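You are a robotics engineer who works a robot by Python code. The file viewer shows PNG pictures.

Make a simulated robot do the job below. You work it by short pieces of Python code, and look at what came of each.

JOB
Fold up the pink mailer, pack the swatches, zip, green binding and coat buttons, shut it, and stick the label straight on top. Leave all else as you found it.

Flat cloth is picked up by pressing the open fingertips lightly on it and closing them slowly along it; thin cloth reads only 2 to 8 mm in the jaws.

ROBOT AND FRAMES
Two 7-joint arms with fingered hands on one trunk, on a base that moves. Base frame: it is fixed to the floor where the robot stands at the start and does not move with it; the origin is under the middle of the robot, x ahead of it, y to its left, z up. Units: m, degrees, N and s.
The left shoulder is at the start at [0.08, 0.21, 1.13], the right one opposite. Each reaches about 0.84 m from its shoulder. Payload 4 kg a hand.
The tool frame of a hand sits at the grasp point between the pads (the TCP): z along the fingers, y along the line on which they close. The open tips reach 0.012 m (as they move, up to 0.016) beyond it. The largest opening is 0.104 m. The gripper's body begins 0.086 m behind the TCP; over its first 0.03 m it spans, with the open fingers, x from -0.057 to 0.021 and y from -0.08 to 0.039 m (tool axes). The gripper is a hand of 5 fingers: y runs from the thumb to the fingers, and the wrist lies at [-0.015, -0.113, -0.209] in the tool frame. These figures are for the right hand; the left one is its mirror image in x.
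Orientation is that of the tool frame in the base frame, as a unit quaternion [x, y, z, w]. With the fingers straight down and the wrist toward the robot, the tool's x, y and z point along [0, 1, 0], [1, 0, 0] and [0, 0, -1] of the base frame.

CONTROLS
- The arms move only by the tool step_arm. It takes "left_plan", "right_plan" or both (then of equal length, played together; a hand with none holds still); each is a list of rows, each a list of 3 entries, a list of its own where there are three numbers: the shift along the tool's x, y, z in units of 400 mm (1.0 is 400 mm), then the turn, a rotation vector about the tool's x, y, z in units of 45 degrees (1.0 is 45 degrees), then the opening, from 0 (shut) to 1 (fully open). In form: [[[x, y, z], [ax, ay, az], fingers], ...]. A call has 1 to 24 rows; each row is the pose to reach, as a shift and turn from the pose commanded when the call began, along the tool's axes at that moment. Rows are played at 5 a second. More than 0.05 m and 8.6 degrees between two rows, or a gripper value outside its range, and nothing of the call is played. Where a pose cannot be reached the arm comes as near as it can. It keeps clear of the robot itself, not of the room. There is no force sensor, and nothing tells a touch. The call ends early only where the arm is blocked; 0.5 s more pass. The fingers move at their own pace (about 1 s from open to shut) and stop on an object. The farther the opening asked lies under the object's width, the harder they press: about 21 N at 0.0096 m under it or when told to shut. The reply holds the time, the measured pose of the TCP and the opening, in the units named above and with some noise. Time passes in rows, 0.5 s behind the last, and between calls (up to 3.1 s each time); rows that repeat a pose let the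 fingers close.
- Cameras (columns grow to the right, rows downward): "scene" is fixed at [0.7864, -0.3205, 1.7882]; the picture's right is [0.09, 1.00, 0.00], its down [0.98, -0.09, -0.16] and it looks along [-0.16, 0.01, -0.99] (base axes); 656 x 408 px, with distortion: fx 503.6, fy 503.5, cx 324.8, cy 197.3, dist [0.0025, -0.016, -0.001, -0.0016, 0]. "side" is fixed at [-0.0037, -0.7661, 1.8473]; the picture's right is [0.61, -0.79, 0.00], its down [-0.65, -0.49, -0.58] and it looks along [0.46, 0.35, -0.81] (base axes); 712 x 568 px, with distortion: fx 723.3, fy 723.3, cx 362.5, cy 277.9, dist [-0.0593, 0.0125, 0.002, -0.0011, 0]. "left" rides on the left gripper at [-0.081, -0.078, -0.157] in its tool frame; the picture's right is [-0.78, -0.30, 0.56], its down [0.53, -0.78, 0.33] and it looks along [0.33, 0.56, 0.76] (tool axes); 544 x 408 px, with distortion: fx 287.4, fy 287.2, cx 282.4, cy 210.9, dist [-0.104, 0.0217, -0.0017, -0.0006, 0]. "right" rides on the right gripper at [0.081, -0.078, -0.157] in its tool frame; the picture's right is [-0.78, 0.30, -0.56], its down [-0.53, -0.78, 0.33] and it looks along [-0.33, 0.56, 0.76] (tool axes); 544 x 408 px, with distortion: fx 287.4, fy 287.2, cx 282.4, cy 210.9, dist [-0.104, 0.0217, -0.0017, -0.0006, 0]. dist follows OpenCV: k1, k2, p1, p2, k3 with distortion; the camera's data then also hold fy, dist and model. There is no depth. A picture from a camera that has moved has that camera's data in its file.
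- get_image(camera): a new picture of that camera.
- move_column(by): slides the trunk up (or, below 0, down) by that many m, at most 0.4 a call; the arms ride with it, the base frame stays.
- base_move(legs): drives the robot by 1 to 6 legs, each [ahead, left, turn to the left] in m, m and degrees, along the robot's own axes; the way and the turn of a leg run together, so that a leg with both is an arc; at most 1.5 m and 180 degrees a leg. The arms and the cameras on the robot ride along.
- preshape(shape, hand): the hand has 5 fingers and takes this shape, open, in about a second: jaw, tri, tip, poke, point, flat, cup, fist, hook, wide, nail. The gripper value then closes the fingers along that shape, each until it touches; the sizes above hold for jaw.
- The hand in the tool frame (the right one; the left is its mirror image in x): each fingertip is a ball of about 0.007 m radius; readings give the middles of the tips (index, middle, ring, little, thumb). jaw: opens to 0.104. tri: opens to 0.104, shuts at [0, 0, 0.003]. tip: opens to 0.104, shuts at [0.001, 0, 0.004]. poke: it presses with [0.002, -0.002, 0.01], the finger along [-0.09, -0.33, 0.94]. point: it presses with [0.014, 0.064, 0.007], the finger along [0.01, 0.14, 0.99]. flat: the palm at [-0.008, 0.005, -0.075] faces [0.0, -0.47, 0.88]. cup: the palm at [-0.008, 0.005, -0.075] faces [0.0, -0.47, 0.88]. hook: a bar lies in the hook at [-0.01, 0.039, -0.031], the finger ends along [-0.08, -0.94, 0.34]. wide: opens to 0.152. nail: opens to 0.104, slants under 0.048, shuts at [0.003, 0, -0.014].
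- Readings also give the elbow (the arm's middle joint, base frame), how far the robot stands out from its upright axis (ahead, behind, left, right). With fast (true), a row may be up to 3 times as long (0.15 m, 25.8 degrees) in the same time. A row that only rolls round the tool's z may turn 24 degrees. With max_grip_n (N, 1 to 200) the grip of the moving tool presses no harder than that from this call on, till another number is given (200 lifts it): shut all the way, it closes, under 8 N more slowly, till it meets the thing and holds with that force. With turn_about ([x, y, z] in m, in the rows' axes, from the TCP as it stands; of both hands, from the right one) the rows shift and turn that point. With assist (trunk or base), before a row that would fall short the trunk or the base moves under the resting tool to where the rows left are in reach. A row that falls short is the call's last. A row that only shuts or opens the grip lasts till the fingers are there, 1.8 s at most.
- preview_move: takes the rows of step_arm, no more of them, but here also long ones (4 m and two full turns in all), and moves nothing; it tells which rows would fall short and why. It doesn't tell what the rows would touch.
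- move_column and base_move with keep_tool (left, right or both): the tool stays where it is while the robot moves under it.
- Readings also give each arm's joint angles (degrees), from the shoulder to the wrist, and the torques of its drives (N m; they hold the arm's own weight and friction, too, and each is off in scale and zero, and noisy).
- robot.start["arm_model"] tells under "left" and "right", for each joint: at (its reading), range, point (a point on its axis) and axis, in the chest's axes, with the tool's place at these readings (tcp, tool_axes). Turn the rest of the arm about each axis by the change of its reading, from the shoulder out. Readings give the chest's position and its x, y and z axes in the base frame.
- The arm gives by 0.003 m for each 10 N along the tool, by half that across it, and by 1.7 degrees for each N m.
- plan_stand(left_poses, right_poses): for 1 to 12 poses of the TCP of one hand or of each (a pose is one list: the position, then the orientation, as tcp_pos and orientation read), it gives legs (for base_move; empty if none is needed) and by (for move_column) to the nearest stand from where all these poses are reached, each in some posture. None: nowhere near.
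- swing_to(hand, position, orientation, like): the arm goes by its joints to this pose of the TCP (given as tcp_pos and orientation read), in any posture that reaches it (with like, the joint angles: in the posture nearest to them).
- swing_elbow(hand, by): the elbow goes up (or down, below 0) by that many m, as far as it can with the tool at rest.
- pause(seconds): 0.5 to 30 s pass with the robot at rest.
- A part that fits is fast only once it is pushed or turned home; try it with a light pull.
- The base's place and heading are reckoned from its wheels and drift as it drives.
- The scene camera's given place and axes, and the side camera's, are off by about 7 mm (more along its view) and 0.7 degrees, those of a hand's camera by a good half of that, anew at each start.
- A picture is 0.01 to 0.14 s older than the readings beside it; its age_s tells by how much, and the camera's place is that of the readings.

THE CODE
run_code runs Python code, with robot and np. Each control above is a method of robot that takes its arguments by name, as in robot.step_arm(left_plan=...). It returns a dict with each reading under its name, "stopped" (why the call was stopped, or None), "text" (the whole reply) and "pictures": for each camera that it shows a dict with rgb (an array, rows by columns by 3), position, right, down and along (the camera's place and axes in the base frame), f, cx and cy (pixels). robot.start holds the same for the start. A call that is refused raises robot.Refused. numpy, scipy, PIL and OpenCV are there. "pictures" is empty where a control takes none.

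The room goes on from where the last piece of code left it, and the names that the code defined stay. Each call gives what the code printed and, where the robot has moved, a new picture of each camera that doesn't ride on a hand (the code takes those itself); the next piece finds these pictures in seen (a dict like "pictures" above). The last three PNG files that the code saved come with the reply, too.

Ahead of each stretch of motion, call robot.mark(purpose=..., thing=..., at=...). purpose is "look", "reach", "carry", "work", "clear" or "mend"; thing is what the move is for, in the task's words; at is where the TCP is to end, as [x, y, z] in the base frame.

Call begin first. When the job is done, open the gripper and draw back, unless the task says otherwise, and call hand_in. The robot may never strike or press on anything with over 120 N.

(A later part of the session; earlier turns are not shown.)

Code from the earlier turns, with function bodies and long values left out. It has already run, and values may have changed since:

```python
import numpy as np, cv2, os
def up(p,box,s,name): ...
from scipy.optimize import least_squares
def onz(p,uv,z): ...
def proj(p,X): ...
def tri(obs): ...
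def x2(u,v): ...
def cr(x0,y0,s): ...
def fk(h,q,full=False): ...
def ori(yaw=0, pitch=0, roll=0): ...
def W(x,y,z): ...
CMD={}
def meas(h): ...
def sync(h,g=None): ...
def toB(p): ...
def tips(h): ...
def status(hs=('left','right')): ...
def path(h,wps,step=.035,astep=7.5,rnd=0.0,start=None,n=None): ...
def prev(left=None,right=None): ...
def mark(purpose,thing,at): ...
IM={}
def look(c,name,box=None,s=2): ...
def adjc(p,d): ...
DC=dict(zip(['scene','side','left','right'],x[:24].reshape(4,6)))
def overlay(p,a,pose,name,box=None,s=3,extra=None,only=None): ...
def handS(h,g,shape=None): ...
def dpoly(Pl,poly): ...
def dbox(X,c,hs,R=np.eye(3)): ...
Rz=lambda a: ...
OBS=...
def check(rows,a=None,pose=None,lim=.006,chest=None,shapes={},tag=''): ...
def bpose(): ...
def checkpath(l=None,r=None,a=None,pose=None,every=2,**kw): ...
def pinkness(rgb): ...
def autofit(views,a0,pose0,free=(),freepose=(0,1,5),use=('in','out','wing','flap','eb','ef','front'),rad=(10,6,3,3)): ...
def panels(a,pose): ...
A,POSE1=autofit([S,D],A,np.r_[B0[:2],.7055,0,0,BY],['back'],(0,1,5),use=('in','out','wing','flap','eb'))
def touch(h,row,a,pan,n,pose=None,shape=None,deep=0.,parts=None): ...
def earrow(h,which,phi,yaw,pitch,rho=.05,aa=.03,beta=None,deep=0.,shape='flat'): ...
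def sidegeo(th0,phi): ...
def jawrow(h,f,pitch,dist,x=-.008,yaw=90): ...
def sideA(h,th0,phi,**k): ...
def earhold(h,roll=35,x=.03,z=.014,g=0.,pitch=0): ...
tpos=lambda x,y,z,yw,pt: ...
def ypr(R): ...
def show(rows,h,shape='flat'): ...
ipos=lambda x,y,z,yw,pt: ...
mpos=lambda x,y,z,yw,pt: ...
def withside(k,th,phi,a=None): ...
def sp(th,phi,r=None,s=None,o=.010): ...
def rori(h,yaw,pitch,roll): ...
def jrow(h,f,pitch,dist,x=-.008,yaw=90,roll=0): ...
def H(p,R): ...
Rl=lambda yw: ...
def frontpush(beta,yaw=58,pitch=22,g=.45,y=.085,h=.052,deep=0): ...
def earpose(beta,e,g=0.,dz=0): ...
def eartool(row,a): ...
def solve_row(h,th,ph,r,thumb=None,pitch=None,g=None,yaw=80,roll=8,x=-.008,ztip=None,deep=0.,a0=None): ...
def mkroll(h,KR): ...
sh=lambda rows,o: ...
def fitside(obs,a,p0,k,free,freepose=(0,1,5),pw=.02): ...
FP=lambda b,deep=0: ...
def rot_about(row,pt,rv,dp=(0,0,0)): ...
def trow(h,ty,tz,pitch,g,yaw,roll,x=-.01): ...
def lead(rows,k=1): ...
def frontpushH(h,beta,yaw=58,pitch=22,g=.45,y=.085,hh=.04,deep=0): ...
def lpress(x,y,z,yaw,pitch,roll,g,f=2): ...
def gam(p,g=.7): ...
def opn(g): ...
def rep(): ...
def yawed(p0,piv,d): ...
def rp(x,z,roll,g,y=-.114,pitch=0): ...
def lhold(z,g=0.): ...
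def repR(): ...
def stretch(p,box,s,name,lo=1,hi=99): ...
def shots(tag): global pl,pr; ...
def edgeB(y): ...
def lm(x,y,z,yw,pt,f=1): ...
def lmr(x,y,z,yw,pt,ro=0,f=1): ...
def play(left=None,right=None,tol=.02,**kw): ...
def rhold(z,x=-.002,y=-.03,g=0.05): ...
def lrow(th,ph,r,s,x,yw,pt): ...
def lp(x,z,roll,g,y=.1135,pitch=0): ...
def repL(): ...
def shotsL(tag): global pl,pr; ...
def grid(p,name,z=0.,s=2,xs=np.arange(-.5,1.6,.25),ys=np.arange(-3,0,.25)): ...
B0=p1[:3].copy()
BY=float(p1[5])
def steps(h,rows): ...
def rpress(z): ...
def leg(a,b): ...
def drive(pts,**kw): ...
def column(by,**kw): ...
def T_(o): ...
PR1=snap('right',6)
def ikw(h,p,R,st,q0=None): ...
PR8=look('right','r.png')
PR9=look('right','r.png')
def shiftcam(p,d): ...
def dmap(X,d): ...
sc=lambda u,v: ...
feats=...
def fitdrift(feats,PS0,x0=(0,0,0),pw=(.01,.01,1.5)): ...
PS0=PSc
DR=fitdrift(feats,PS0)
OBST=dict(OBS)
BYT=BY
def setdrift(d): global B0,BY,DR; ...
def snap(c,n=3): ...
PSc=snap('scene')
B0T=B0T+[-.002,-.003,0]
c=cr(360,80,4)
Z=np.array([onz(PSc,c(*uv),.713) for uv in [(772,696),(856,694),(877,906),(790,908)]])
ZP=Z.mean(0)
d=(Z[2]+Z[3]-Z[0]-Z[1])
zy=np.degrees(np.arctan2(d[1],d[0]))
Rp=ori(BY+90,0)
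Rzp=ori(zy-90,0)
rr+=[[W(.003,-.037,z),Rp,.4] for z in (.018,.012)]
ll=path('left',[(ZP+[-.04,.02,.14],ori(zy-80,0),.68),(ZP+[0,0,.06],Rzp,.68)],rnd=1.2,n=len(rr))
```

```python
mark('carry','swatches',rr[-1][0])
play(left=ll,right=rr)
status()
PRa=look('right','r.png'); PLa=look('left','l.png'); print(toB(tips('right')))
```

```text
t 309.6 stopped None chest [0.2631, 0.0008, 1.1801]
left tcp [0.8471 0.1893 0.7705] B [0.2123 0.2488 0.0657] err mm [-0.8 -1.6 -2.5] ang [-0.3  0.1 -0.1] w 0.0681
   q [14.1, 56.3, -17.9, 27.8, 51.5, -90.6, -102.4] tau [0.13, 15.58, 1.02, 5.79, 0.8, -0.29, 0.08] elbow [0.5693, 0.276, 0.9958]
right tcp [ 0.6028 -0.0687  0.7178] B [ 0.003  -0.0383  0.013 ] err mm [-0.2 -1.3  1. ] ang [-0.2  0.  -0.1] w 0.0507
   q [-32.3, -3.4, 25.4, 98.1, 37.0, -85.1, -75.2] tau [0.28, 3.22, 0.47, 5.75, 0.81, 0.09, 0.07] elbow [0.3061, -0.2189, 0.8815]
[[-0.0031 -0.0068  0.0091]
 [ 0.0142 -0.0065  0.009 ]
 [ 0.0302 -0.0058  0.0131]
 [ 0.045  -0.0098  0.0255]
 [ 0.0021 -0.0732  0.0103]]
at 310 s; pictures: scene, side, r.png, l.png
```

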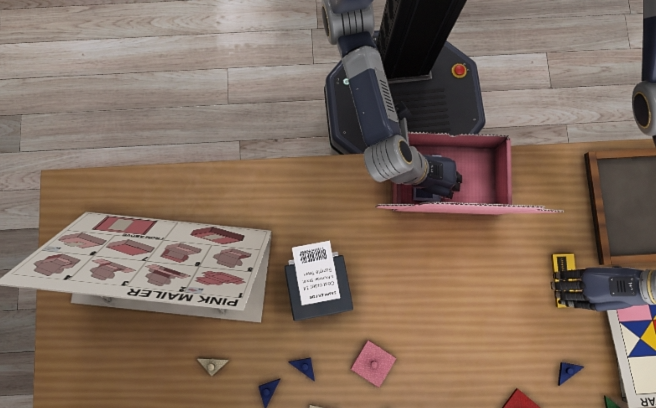

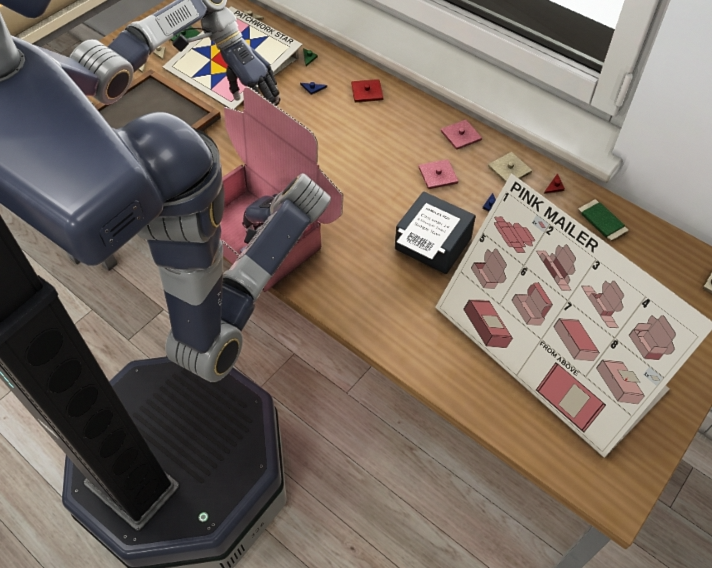

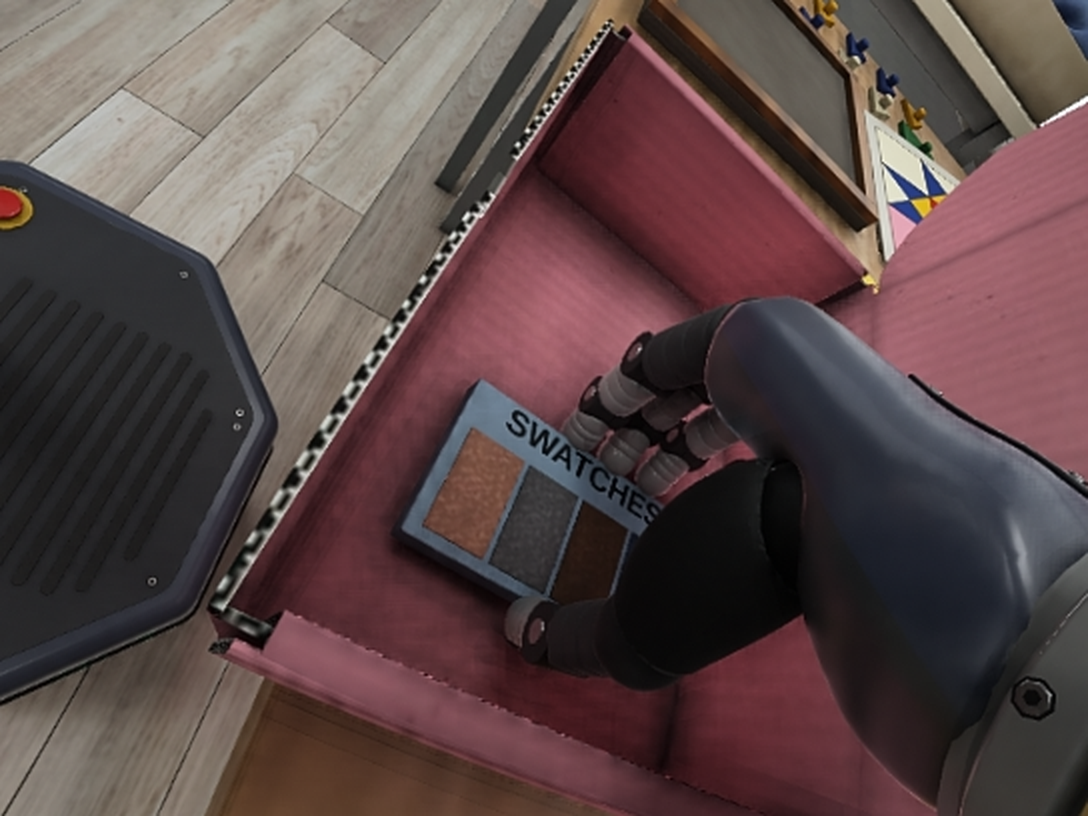

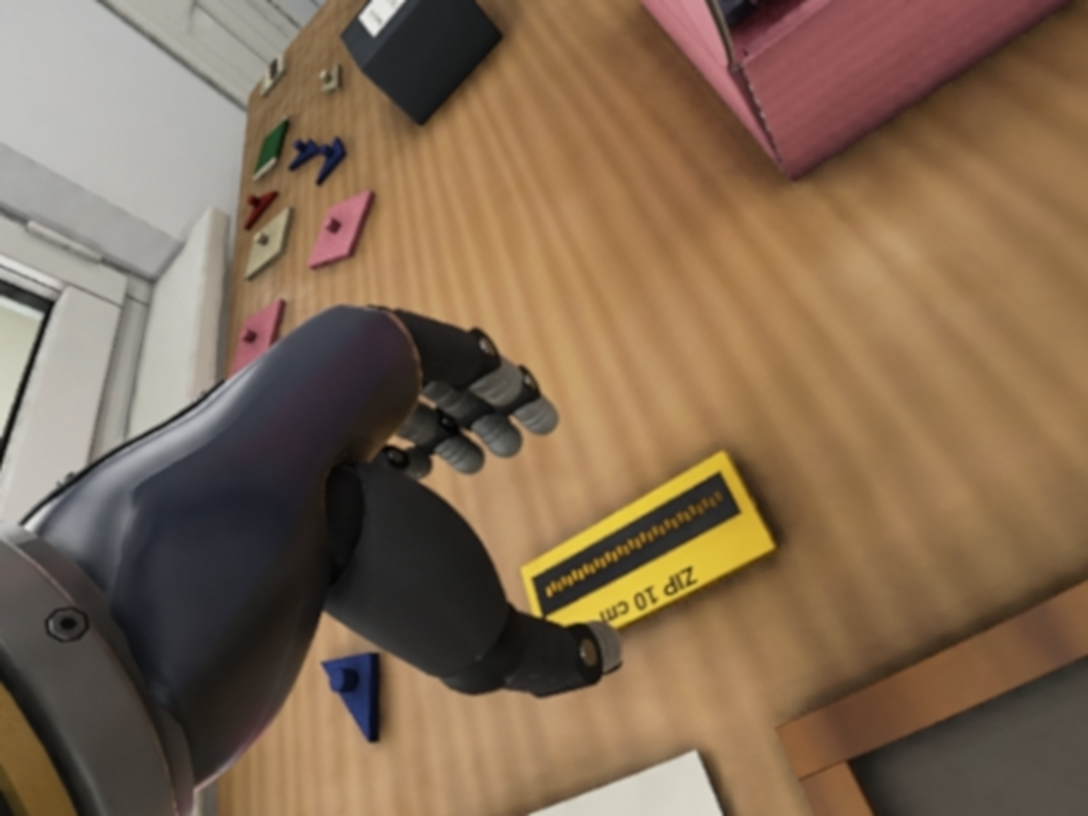

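```python
for z in(.710,.713):
    Zl=np.array([onz(PLa,x2(*uv),z) for uv in [(723,450),(773,547),(522,568)]]); print(Zl,(Zl[1]+Zl[2])/2,np.linalg.norm(Zl[0]-Zl[1]),np.linalg.norm(Zl[0]-Zl[2]))
print(tri([(PLa,x2(723,450)),(PSc,c(772,696))]),tri([(PLa,x2(773,547)),(PSc,c(856,694))]),tri([(PLa,x2(522,568)),(PSc,c(790,908))]))
up(PLa,(250,210,400,330),6,'l.png')
```

```text
[[0.7985 0.1725 0.71  ]
 [0.8022 0.2172 0.71  ]
 [0.9082 0.1647 0.71  ]] [0.8552 0.1909 0.71  ] 0.04478224677029687 0.10999805122918936
[[0.7981 0.174  0.713 ]
 [0.8018 0.218  0.713 ]
 [0.9064 0.1663 0.713 ]] [0.8541 0.1921 0.713 ] 0.044168004191703754 0.10848929515953969
(array([0.7947, 0.1734, 0.7126]), [array([ 3.3, -2.8]), array([0.5, 1.5])]) (array([0.7981, 0.2177, 0.714 ]), [array([ 3.8, -3.3]), array([0.7, 1.6])]) (array([0.9035, 0.1655, 0.7132]), [array([ 1.9, -2.3]), array([1., 1.])])
at 310 s; pictures: l.png
```

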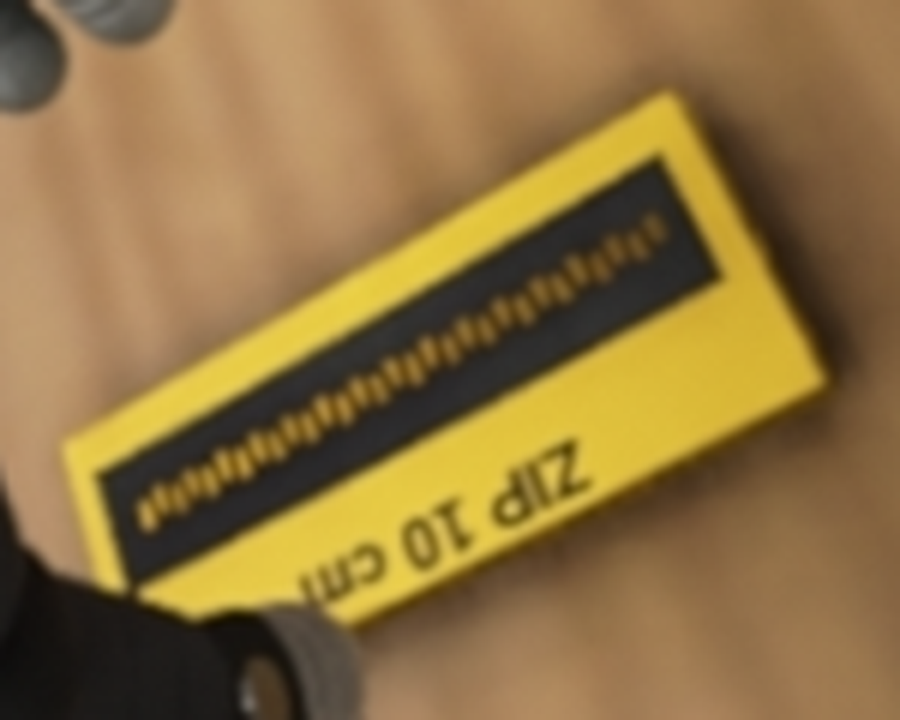

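```python
up(PR1,(245,140,305,190),16,'a.png')
up(PLa,(118,52,152,95),20,'b.png')
PSd=snap('side',6); up(PSd,(570,190,635,250),14,'c.png')
```

```text
at 310 s; pictures: a.png, b.png, c.png
```

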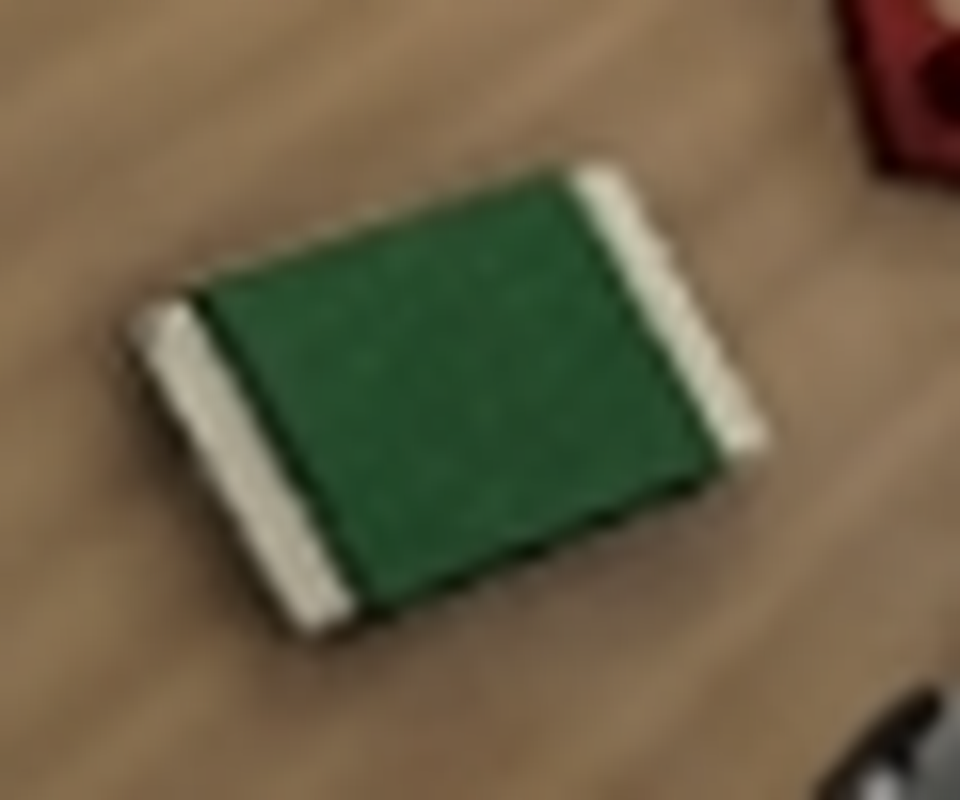

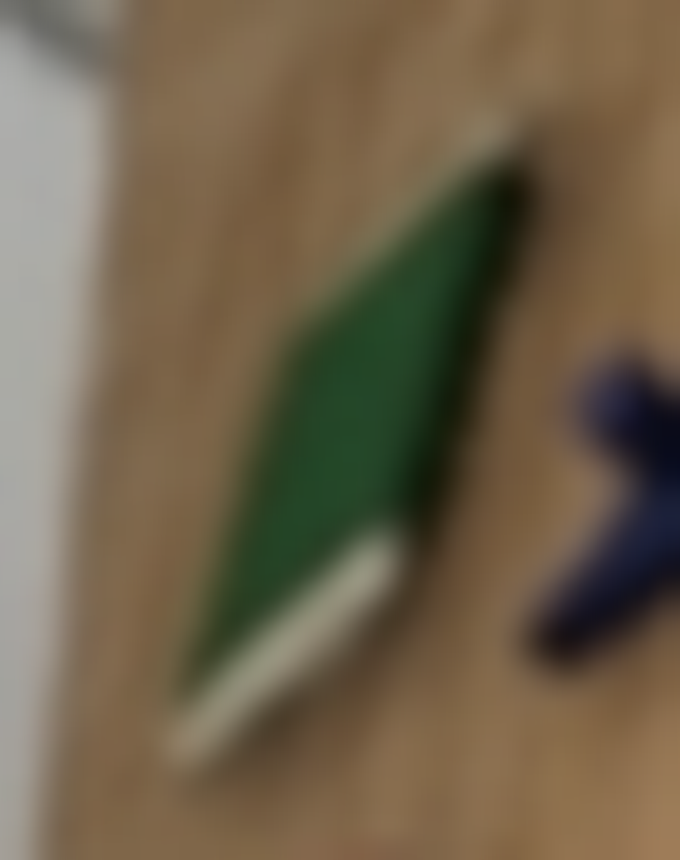

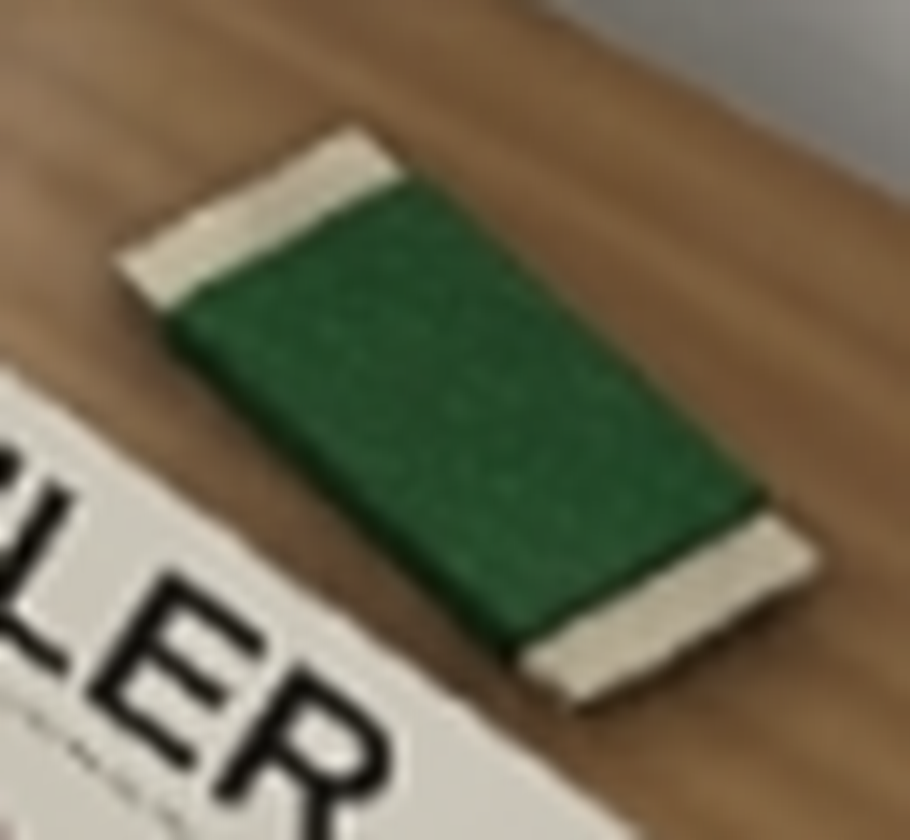

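```python
GB=np.array([1.078,-.592,.713]); CB=np.array([1.075,-.868,.713])
def clr(h,row,st,q0,keys=('wall','card','cardfoot','table')):
    q,e1,e2,el=ikw(h,row[0],row[1],st,q0); hd=Rz(st[3]); _,_,P,_=fk(h,q,True); e=hd@P[3]+st[:3]; w=hd@P[5]+st[:3]
    S,N=handS(h,row[2],None); S=np.c_[row[0]+S[:,:3]@row[1].T,S[:,3]]
    S=np.r_[S,[np.r_[e+(w-e)*s,.052 if s==0 else .04] for s in np.linspace(0,.85,7)]];N=N+['forearm']*7
    o=[]
    for k in keys:
        d=dbox(S[:,:3],*OBST[k])-S[:,3]; o.append(f'{k}:{N[d.argmin()]}{d.min()*1000:.0f}')
    return f'{q} {e1} {e2} el{el} '+' '.join(o)
qr=[-30,10,30,80,35,-80,-70]; ql=[10,10,-25,80,40,-80,-80]
for st in [(.82,-1.15,1.30,90),(.82,-1.15,1.30,80),(.82,-1.13,1.33,85),(.82,-1.15,1.26,85)]:
    st=np.array(st,float); print(st)
    for yaw,rl in [(160,-25),(150,-20),(145,-15),(140,-10)]:
        print('  R',yaw,rl,clr('right',[GB,ori(yaw,0,rl),.75],st,qr))
    print('  L',clr('left',[CB,ori(0,0,0),.8],st,ql))
S,N=handS('right',.75,None); print([(n,s.round(3).tolist()) for n,s in zip(N,S) if n in('wrist','cam','palm')][:20], set(N))
```

```text
[ 0.82 -1.15  1.3  90.  ]
  R 160 -25 [   5.   28.   31.   38.   35.  -55. -132.] 0.0 0.0 el[ 1.03 -0.95  1.03] wall:wrist2 card:forearm249 cardfoot:middle166 table:indexTip-1
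  R 150 -20 [   3.   27.   32.   40.   31.  -52. -117.] 0.0 0.0 el[ 1.03 -0.95  1.03] wall:wrist13 card:forearm245 cardfoot:middle168 table:indexTip-1
  R 145 -15 [   3.   29.   31.   39.   28.  -52. -109.] 0.0 0.0 el[ 1.03 -0.94  1.03] wall:wrist13 card:forearm244 cardfoot:middle171 table:indexTip-1
  R 140 -10 [   5.   31.   31.   36.   26.  -53. -101.] 0.0 0.0 el[ 1.03 -0.93  1.03] wall:wrist10 card:forearm247 cardfoot:index174 table:indexTip-0
  L [-48.  31. -26.  35.  44. -33. -46.] 0.0 0.0 el[ 0.71 -0.97  1.04] wall:middle67 card:forearm58 cardfoot:forearm137 table:middleTip-0
[ 0.82 -1.15  1.3  80.  ]
  R 160 -25 [  -1.   36.   27.   24.   35.  -49. -133.] 0.0 0.0 el[ 1.06 -0.95  1.05] wall:wrist2 card:forearm278 cardfoot:middle166 table:indexTip-1
  R 150 -20 [  -4.   35.   27.   27.   32.  -46. -117.] 0.0 0.0 el[ 1.05 -0.95  1.05] wall:wrist13 card:forearm270 cardfoot:middle168 table:indexTip-1
  R 145 -15 [  -3.   37.   26.   25.   29.  -46. -109.] 0.0 0.0 el[ 1.05 -0.95  1.05] wall:wrist13 card:forearm273 cardfoot:middle171 table:indexTip-1
  R 140 -10 [  -1.   40.   25.   21.   27.  -46. -101.] 0.0 0.0 el[ 1.06 -0.93  1.06] wall:wrist10 card:forearm279 cardfoot:index174 table:indexTip-0
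  L [-36.  24. -28.  46.  36. -35. -38.] 0.0 0.0 el[ 0.69 -0.95  1.02] wall:middle67 card:forearm42 cardfoot:forearm131 table:middleTip-0
[ 0.82 -1.13  1.33 85.  ]
  R 160 -25 [   3.   30.   30.   27.   37.  -50. -138.] 0.0 0.0 el[ 1.05 -0.93  1.06] wall:wrist2 card:forearm267 cardfoot:middle166 table:indexTip-1
  R 150 -20 [   1.   29.   30.   30.   35.  -46. -123.] 0.0 0.0 el[ 1.04 -0.94  1.06] wall:wrist13 card:forearm263 cardfoot:middle168 table:indexTip-1
  R 145 -15 [   1.   31.   29.   28.   31.  -46. -114.] 0.0 0.0 el[ 1.04 -0.93  1.06] wall:wrist13 card:forearm263 cardfoot:middle171 table:indexTip-1
  R 140 -10 [   3.   33.   29.   26.   29.  -46. -106.] 0.0 0.0 el[ 1.05 -0.92  1.07] wall:wrist10 card:forearm268 cardfoot:index174 table:indexTip-0
  L [-47.  28. -26.  33.  43. -28. -44.] 0.0 0.0 el[ 0.72 -0.95  1.06] wall:middle67 card:forearm54 cardfoot:forearm140 table:middleTip-0
[ 0.82 -1.15  1.26 85.  ]
  R 160 -25 [  -2.   28.   29.   45.   32.  -59. -124.] 0.0 0.0 el[ 1.04 -0.96  0.99] wall:wrist2 card:forearm252 cardfoot:middle166 table:indexTip-1
  R 150 -20 [  -4.   28.   30.   47.   29.  -56. -109.] 0.0 0.0 el[ 1.03 -0.97  0.99] wall:wrist13 card:forearm247 cardfoot:middle168 table:indexTip-1
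  R 145 -15 [  -3.   30.   29.   45.   26.  -57. -101.] 0.0 0.0 el[ 1.03 -0.96  0.99] wall:wrist13 card:forearm247 cardfoot:middle171 table:indexTip-1
  R 140 -10 [ -2.  32.  29.  43.  24. -58. -94.] 0.0 0.0 el[ 1.03 -0.95  1.  ] wall:wrist10 card:forearm247 cardfoot:index174 table:indexTip-0
  L [-38.  26. -30.  52.  34. -42. -34.] 0.0 0.0 el[ 0.69 -0.97  0.98] wall:middle67 card:forearm42 cardfoot:forearm124 table:middleTip-0
[('palm', [0.011, 0.017, -0.079, 0.013]), ('palm', [0.007, -0.0, -0.09, 0.015]), ('palm', [0.003, -0.018, -0.101, 0.017]), ('palm', [-0.001, -0.035, -0.112, 0.019]), ('palm', [-0.009, 0.021, -0.077, 0.013]), ('palm', [-0.01, 0.002, -0.089, 0.015]), ('palm', [-0.01, -0.016, -0.1, 0.017]), ('palm', [-0.011, -0.035, -0.112, 0.019]), ('palm', [-0.028, 0.017, -0.079, 0.013]), ('palm', [-0.026, -0.0, -0.09, 0.015]), ('palm', [-0.023, -0.018, -0.101, 0.017]), ('palm', [-0.02, -0.035, -0.112, 0.019]), ('palm', [-0.046, 0.008, -0.083, 0.013]), ('palm', [-0.04, -0.006, -0.093, 0.015]), ('palm', [-0.035, -0.021, -0.102, 0.017]), ('palm', [-0.03, -0.035, -0.112, 0.019]), ('wrist', [-0.015, -0.052, -0.129, 0.032]), ('wrist', [-0.015, -0.072, -0.155, 0.036]), ('wrist', [-0.015, -0.092, -0.182, 0.04]), ('wrist', [-0.015, -0.113, -0.209, 0.052])] {'thumb', 'littleTip', 'middle', 'cam', 'thumbTip', 'wrist', 'palm', 'index', 'indexTip', 'ring', 'middleTip', 'ringTip', 'little'}
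at 310 s; pictures: none, as the robot has not moved
```

```python
p=W(.003,-.036,.0095)
mark('clear','swatches',[.56,-.18,.91])
play(right=[[p,Rp,.4],[p,Rp,.66]])
ZP=np.array([.8515,.1925,.7155])
rr=path('right',[(W(.003,-.034,.10),Rp,None),(np.array([.56,-.18,.91]),ori(60,0,-20),.74)],rnd=.8,step=.03)
ll=path('left',[(ZP+[0,0,.025],Rzp,None),(ZP,Rzp,None)],n=5); 
print(len(rr),steps('right',rr)); checkpath(ll,rr,A,bpose(),lim=.012,every=1)
mark('reach','zip',ZP)
play(left=ll,right=rr)
status(); print(tips('left'))
PLb=look('left','l.png')
```

```text
9 (np.float64(0.028), np.float64(5.2))
0 r/ribR:thumb+12 | r/inR:thumb+10 | hands index-little 242
1 hands index-little 242
2 hands index-littleTip 250
3 hands index-littleTip 268
4 l/table:middleTip+2,indexTip+3,thumbTip+4,ringTip+6 | hands forearm-middle 284
5 l/table:middleTip+2,indexTip+3,thumbTip+4,ringTip+6 | hands forearm-middle 295
6 l/table:middleTip+2,indexTip+3,thumbTip+4,ringTip+6 | hands forearm-middle 308
7 l/table:middleTip+2,indexTip+3,thumbTip+4,ringTip+6 | hands forearm-middle 323
8 l/table:middleTip+2,indexTip+3,thumbTip+4,ringTip+6 | hands forearm-middle 339
NOTE ["right hand out of reach, approached as far as the arm can: row 9 (row 9: the arm would meet the robot's body; short by 0.011 m and 2.0 degrees)"]
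t 313.3 stopped None chest [0.2624, 0.0012, 1.1793]
left tcp [0.8505 0.1929 0.714 ] B [0.2152 0.2528 0.0092] err mm [-1.   0.4 -1.5] ang [-0.3  0.1 -0.1] w 0.0681
   q [10.2, 63.6, -16.1, 2.4, 52.6, -78.9, -115.5] tau [-0.34, 16.68, 0.61, 5.05, 0.78, -0.35, 0.05] elbow [0.5903, 0.2661, 1.0278]
right tcp [ 0.5616 -0.1751  0.9031] B [-0.0243 -0.1491  0.1983] err mm [ 1.6  4.9 -6.9] ang [0.9 1.1 1.5] w 0.0773
   q [-23.0, -16.4, 37.7, 144.3, 40.1, -97.4, -60.9] tau [-0.35, 0.72, 0.26, 4.44, 0.41, 0.52, 0.15] elbow [0.2445, -0.2332, 0.8973]
[[0.8422 0.151  0.7104]
 [0.8584 0.1505 0.7102]
 [0.8759 0.1484 0.7145]
 [0.8887 0.145  0.7276]
 [0.8534 0.2364 0.7109]]
at 313 s; pictures: scene, side, l.png
```

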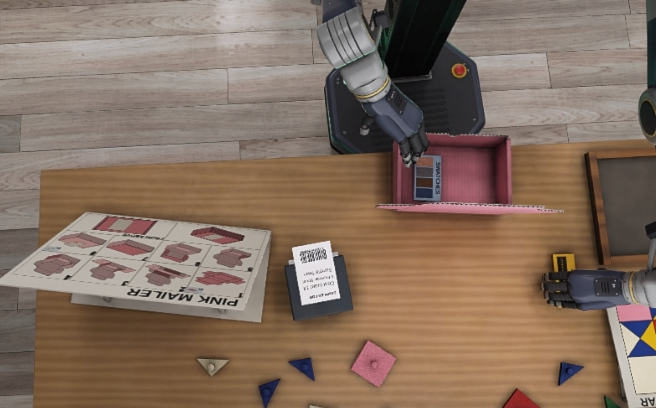

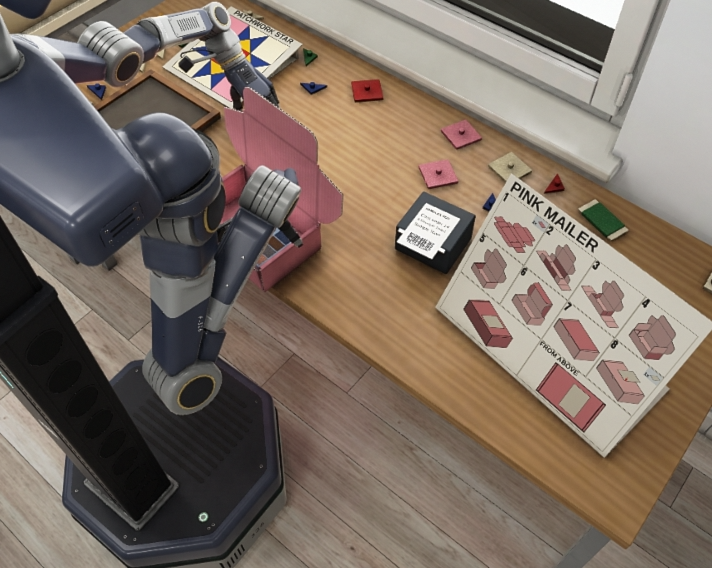

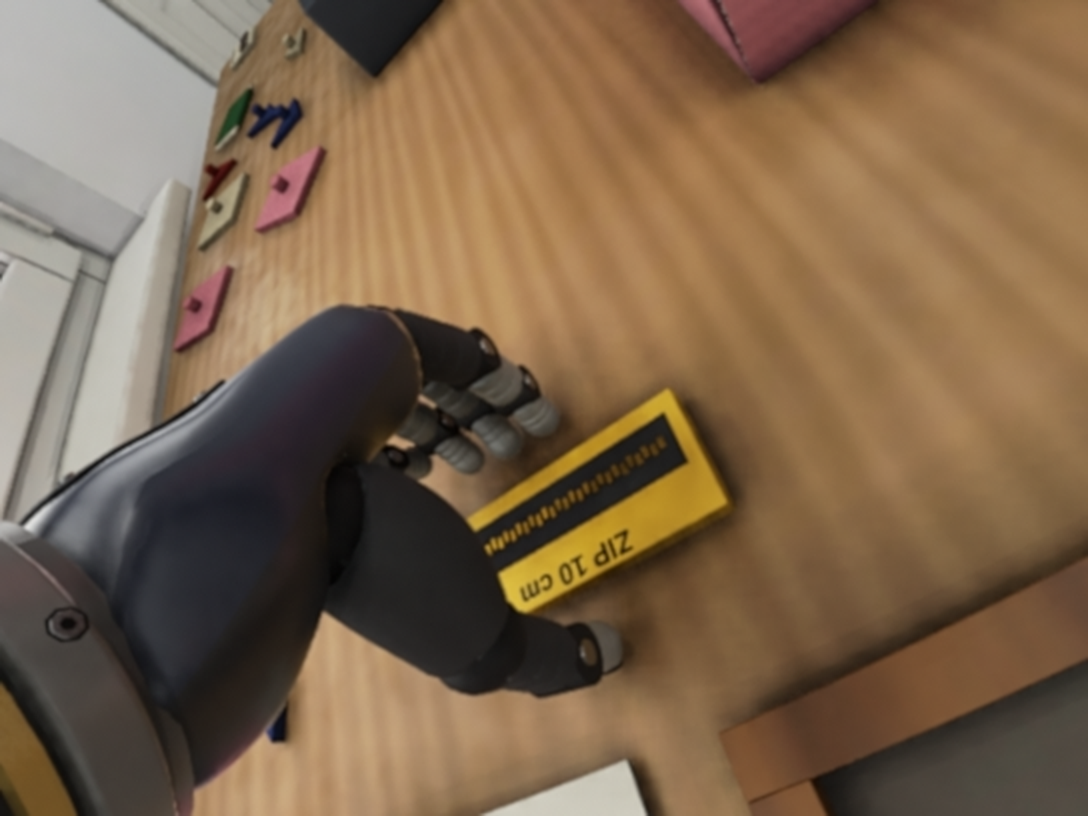

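```python
print(tri([(PLa,x2(723,450)),(PLb,x2(668,389))]),tri([(PLa,x2(773,547)),(PLb,x2(731,505))]))
sync('right',.74)
p=ZP+[-.002,-.0005,-.0015]
play(left=[[p,Rzp,.6],[p,Rzp,.25]],max_grip_n=12)
status(('left',)); print(tips('left'))
PLc=look('left','l.png')
```

```text
(array([0.7983, 0.1735, 0.7121]), [array([-0.,  0.]), array([ 0., -0.])]) (array([0.8038, 0.213 , 0.6955]), [array([ 0.4, -0.4]), array([-0.5,  0.5])])
t 314.8 stopped None chest [0.2629, 0.0012, 1.1792]
left tcp [0.849  0.1915 0.7126] B [0.2139 0.2512 0.0078] err mm [-0.5 -0.5 -1.4] ang [-0.3  0.1 -0.1] w 0.0404
   q [10.5, 62.0, -16.3, 5.2, 52.4, -79.5, -114.5] tau [-0.21, 15.72, 0.68, 5.35, 0.75, -0.44, 0.04] elbow [0.5884, 0.2648, 1.0225]
[[0.8411 0.1641 0.7088]
 [0.8572 0.1633 0.7089]
 [0.8757 0.1637 0.7128]
 [0.8904 0.1634 0.7254]
 [0.8502 0.2192 0.7092]]
at 315 s; pictures: scene, side, l.png
```

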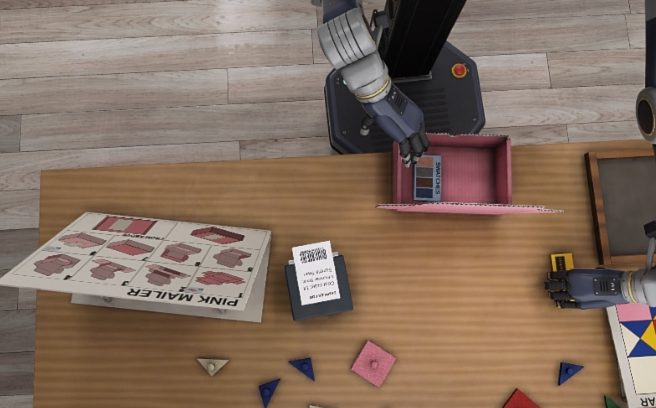

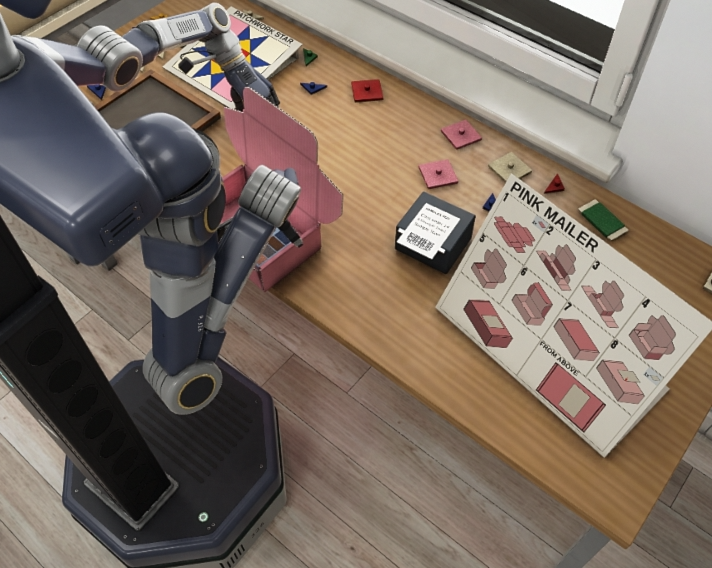

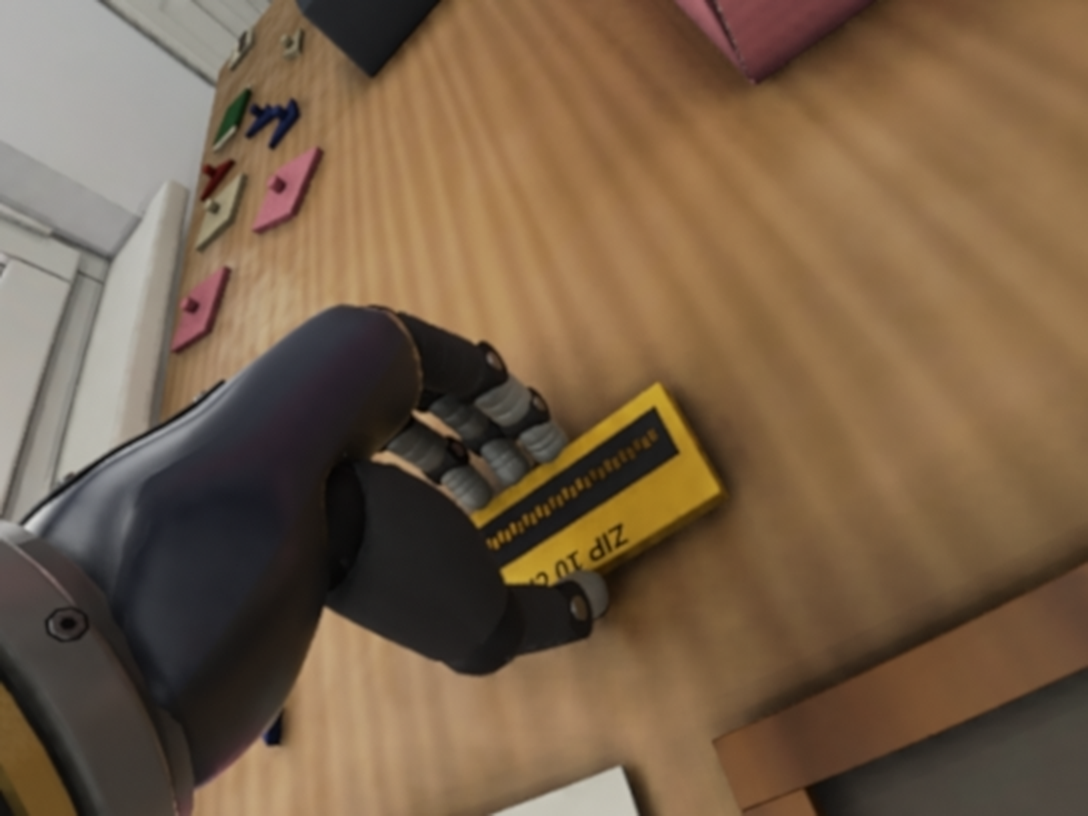

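```python
Rlp=ori(BY-90,0); p=CMD['left'][0]
ll=[[p+[0,0,.008],Rzp,.25],[p+[-.002,0,.025],Rzp,.25]]
ll+=path('left',[(np.array([.82,.215,.79]),None,None),(np.array([.63,.21,.83]),Rlp,None),(W(-.005,.09,.125),None,None),(W(0,.04,.105),None,None),(W(0,.04,.035),None,None)],rnd=1.0,step=.034,start=ll[-1])
ll+=[[W(0,.04,z),Rlp,.25] for z in(.021,.013)]
print(len(ll),steps('left',ll)); checkpath(l=ll,a=A,pose=bpose(),lim=.02,every=1)
# clearance of the zip itself
T_,P=panels(A,bpose()); zc=np.array([[x,y,.011] for x in np.linspace(-.055,.06,6) for y in(-.023,.023)])
print([round(1000*min(dpoly((r[0]+zc@r[1].T-T_[k][:3,3])@T_[k][:3,:3],P[k]).min() for k in P if not k.startswith(('slot','base')))) for r in ll])
```

```text
20 (np.float64(0.033), np.float64(0.5))
0 l/table:middleTip+9,indexTip+9,thumbTip+10,ringTip+13 | hands forearm-middle 338
1 hands forearm-middle 342
2 hands forearm-index 352
3 hands forearm-index 358
4 hands index-middle 350
5 hands index-middle 333
6 left IK [  25.   32.  -15.   76.   47. -113.  -92.] 0.0 0.0 | hands middle-middle 317
7 left IK [  35.   28.  -26.   84.   53. -114.  -88.] 0.0 0.0 | hands middle-middle 303
8 left IK [  47.   26.  -39.   92.   58. -114.  -85.] 0.0 0.0 | hands middle-middle 291
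9 left IK [  52.   24.  -46.   98.   59. -114.  -82.] 0.0 0.0 | hands middle-middle 272
10 left IK [  47.   20.  -43.  101.   56. -114.  -79.] 0.0 0.0 | hands middle-middle 244
11 left IK [  34.   16.  -33.  103.   51. -114.  -77.] 0.0 0.0 | hands middle-middle 211
12 left IK [  14.   14.  -16.  104.   45. -114.  -75.] 0.0 0.0 | hands middle-middle 179
13 hands middle-index 148
14 hands middle-index 120
15 hands middle-indexTip 107
16 hands middle-indexTip 113
17 l/inL:thumb+20 | hands palm-indexTip 130
18 l/table:middleTip+13,indexTip+13,thumbTip+14,ringTip+17 | l/base:middleTip+10,indexTip+10,thumbTip+11,ringTip+14 | l/ribL:thumb+19 | l/inL:thumb+17 | hands palm-indexTip 138
19 l/table:middleTip+5,indexTip+5,thumbTip+6,ringTip+9 | l/base:middleTip+2,indexTip+2,thumbTip+3,ringTip+6 | l/ribL:thumb+19 | l/inL:thumb+17 | hands palm-indexTip 143
[136, 130, 115, 100, 87, 81, 74, 67, 59, 50, 36, 31, 31, 30, 28, 24, 21, 18, 17, 16]
at 315 s; pictures: none, as the robot has not moved
```

```python
ll=[[p+[0,0,.008],Rzp,.25],[p+[-.002,0,.025],Rzp,.25]]
ll+=path('left',[(np.array([.82,.215,.765]),ori(-90,0,3),None),(np.array([.625,.20,.80]),ori(-85,0,8),None),(W(-.005,.12,.112),ori(BY-88,0,5),None),(W(0,.04,.105),Rlp,None),(W(0,.04,.035),None,None)],rnd=.9,step=.034,start=ll[-1])
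ll+=[[W(0,.04,z),Rlp,.25] for z in(.021,.013)]
print(len(ll),steps('left',ll)); checkpath(l=ll,a=A,pose=bpose(),lim=.012,every=1)
cl=[round(1000*min(dpoly((r[0]+zc@r[1].T-T_[k][:3,3])@T_[k][:3,:3],P[k]).min() for k in P if not k.startswith(('slot','base')))) for r in ll]; print(cl)
qs=[ikw('left',r[0],r[1],np.array([.2624,.0012,1.1793,0]),ql)[0][5] for r in ll]; print(qs)
if min(cl)>10 and min(qs)>-112:
    mark('carry','zip',ll[-1][0]); play(left=ll); status(('left',)); print(toB(tips('left'))); PLd=look('left','l.png')
```

```text
19 (np.float64(0.034), np.float64(4.0))
0 l/table:middleTip+9,indexTip+9,thumbTip+10 | hands forearm-middle 338
1 hands forearm-middle 342
2 hands forearm-index 352
3 hands forearm-index 354
4 hands index-middle 342
5 hands index-middle 325
6 hands index-middle 310
7 hands middle-middle 296
8 hands middle-middle 281
9 hands middle-index 255
10 hands middle-index 222
11 hands middle-index 188
12 hands middle-index 156
13 hands middle-indexTip 125
14 hands middle-indexTip 107
15 hands middle-indexTip 112
16 hands palm-indexTip 130
17 l/base:middleTip+10,indexTip+10,thumbTip+11 | hands palm-indexTip 138
18 l/table:middleTip+5,indexTip+5,thumbTip+6,ringTip+9 | l/base:middleTip+2,indexTip+2,thumbTip+3,ringTip+6 | hands palm-indexTip 143
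[136, 130, 117, 103, 92, 87, 81, 76, 68, 50, 28, 20, 24, 26, 24, 21, 18, 17, 16]
[np.float64(-81.0), np.float64(-85.0), np.float64(-91.0), np.float64(-95.0), np.float64(-99.0), np.float64(-102.0), np.float64(-105.0), np.float64(-107.0), np.float64(-109.0), np.float64(-109.0), np.float64(-108.0), np.float64(-107.0), np.float64(-105.0), np.float64(-102.0), np.float64(-99.0), np.float64(-94.0), np.float64(-90.0), np.float64(-88.0), np.float64(-87.0)]
t 319.0 stopped None chest [0.2616, 0.0013, 1.1802]
left tcp [0.6085 0.0091 0.7171] B [-0.0013  0.0396  0.0123] err mm [-1.4 -0.3 -0.7] ang [-0.1  0.   0. ] w 0.0388
   q [10.3, 7.6, -30.9, 88.7, 40.0, -86.2, -76.3] tau [-0.2, 5.27, 0.38, 6.26, 0.75, 0.23, 0.01] elbow [0.3586, 0.2259, 0.8804]
[[-0.0077  0.0122  0.0088]
 [ 0.009   0.0121  0.0086]
 [ 0.0263  0.0139  0.0127]
 [ 0.0418  0.0173  0.0241]
 [-0.0011  0.0675  0.0094]]
at 319 s; pictures: scene, side, l.png
```

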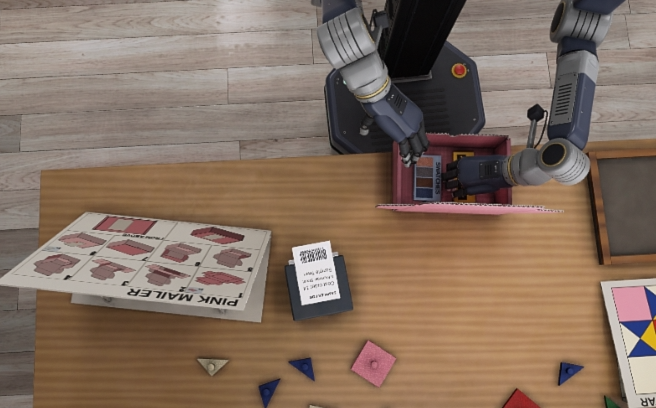

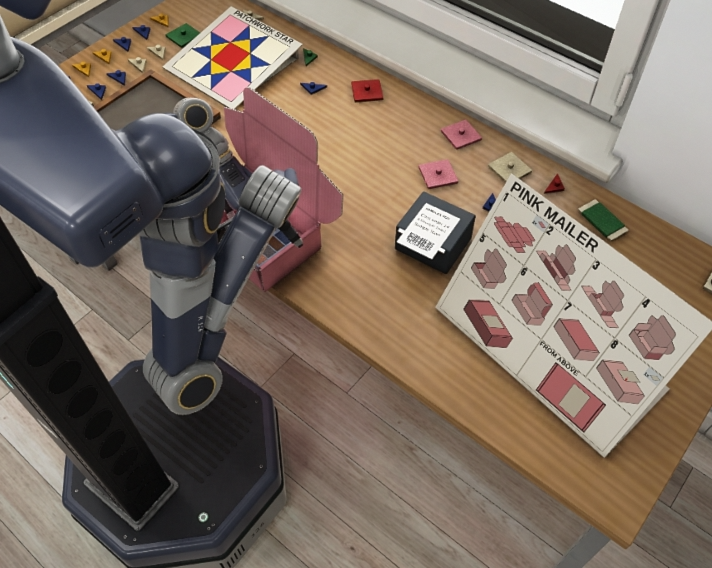

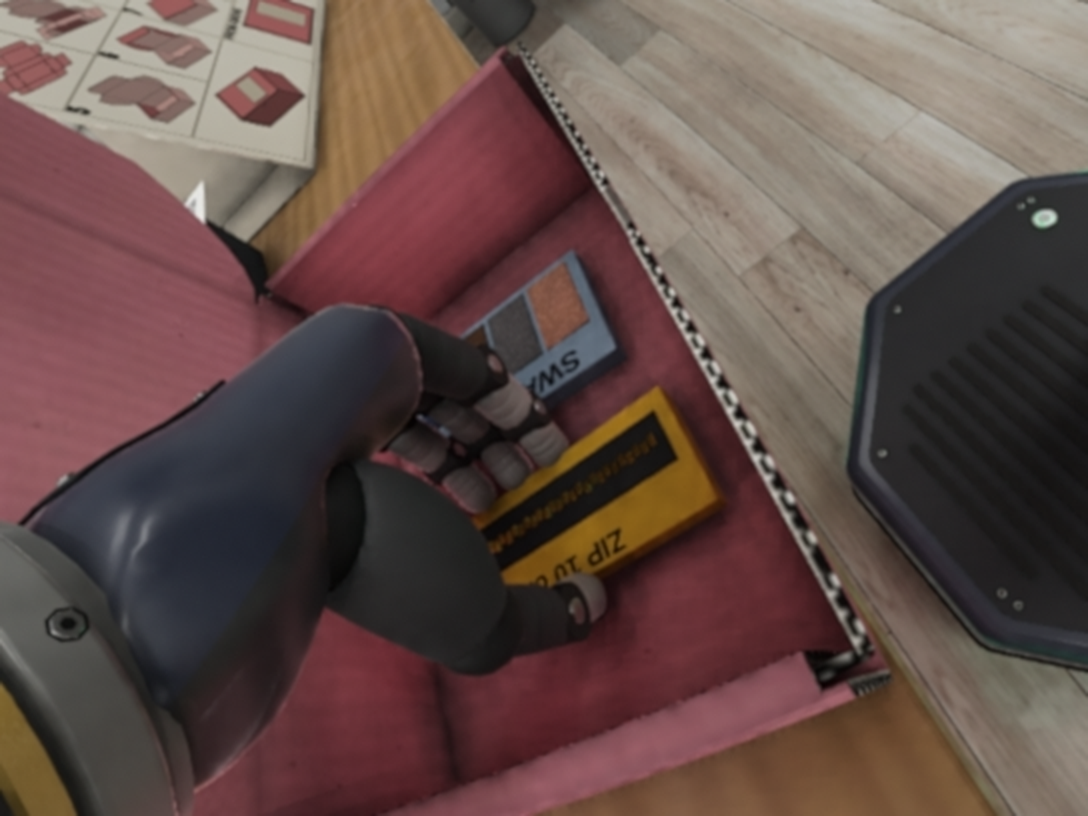

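```python
p=W(0,.04,.011)
TL=np.array([.61,.12,.905]); RTL=ori(-70,0,18)
st=np.array([.2616,.0013,1.1802,0]); print(ikw('left',TL,RTL,st,ql))
ll=path('left',[(W(0,.04,.09),Rlp,None),(TL,RTL,.8)],rnd=.8,step=.03,start=[p,Rlp,.52])
print(steps('left',ll)); checkpath(l=ll,a=A,pose=bpose(),lim=.015,every=1); print([ikw('left',r[0],r[1],st,ql)[0][[3,5]] for r in ll])
```

```text
(array([  17.,    2.,  -18.,  134.,   30., -103.,  -60.]), np.float64(0.0), np.float64(0.0), array([0.33, 0.21, 0.88]))
(np.float64(0.029), np.float64(6.1))
0 l/ribL:thumb+14 | l/inL:thumb+13 | hands middle-indexTip 126
1 hands middle-indexTip 109
2 hands middle-indexTip 103
3 hands middle-indexTip 112
4 hands middle-middle 126
5 hands middle-middle 142
6 hands middle-middle 160
7 hands middle-middle 180
[array([ 92., -90.]), array([ 96., -94.]), array([101., -98.]), array([109., -99.]), array([ 116., -100.]), array([ 123., -102.]), array([ 129., -102.]), array([ 134., -103.])]
at 319 s; pictures: none, as the robot has not moved
```

```python
mark('clear','zip',TL+[0,0,.125])
play(left=[[p,Rlp,.25],[p,Rlp,.52]])
play(left=ll)
column(.125)
status()
PSe=look('scene','s.png',(340,80,656,330),3); PRb=look('right','r.png')
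```

```text
column None [0.262, 0.0014, 1.3042]
t 324.7 stopped None chest [0.262, 0.0014, 1.3042]
left tcp [0.6106 0.1191 1.0284] B [-0.0133  0.1489  0.3236] err mm [0. 0. 0.] ang [0. 0. 0.] w 0.0846
   q [22.0, 1.9, -23.2, 133.8, 29.8, -103.1, -59.2] tau [-0.18, 3.83, -0.21, 4.67, 0.59, 0.62, 0.1] elbow [0.3271, 0.2162, 1.0033]
right tcp [ 0.5607 -0.1744  1.0251] B [-0.0253 -0.1485  0.3203] err mm [0. 0. 0.] ang [0. 0. 0.] w 0.0774
   q [-23.9, -16.2, 38.0, 144.0, 39.7, -97.3, -60.7] tau [0.26, 0.72, 1.06, 4.78, 0.54, 0.5, 0.11] elbow [0.2443, -0.2363, 1.0201]
at 325 s; pictures: scene, side, s.png, r.png
```

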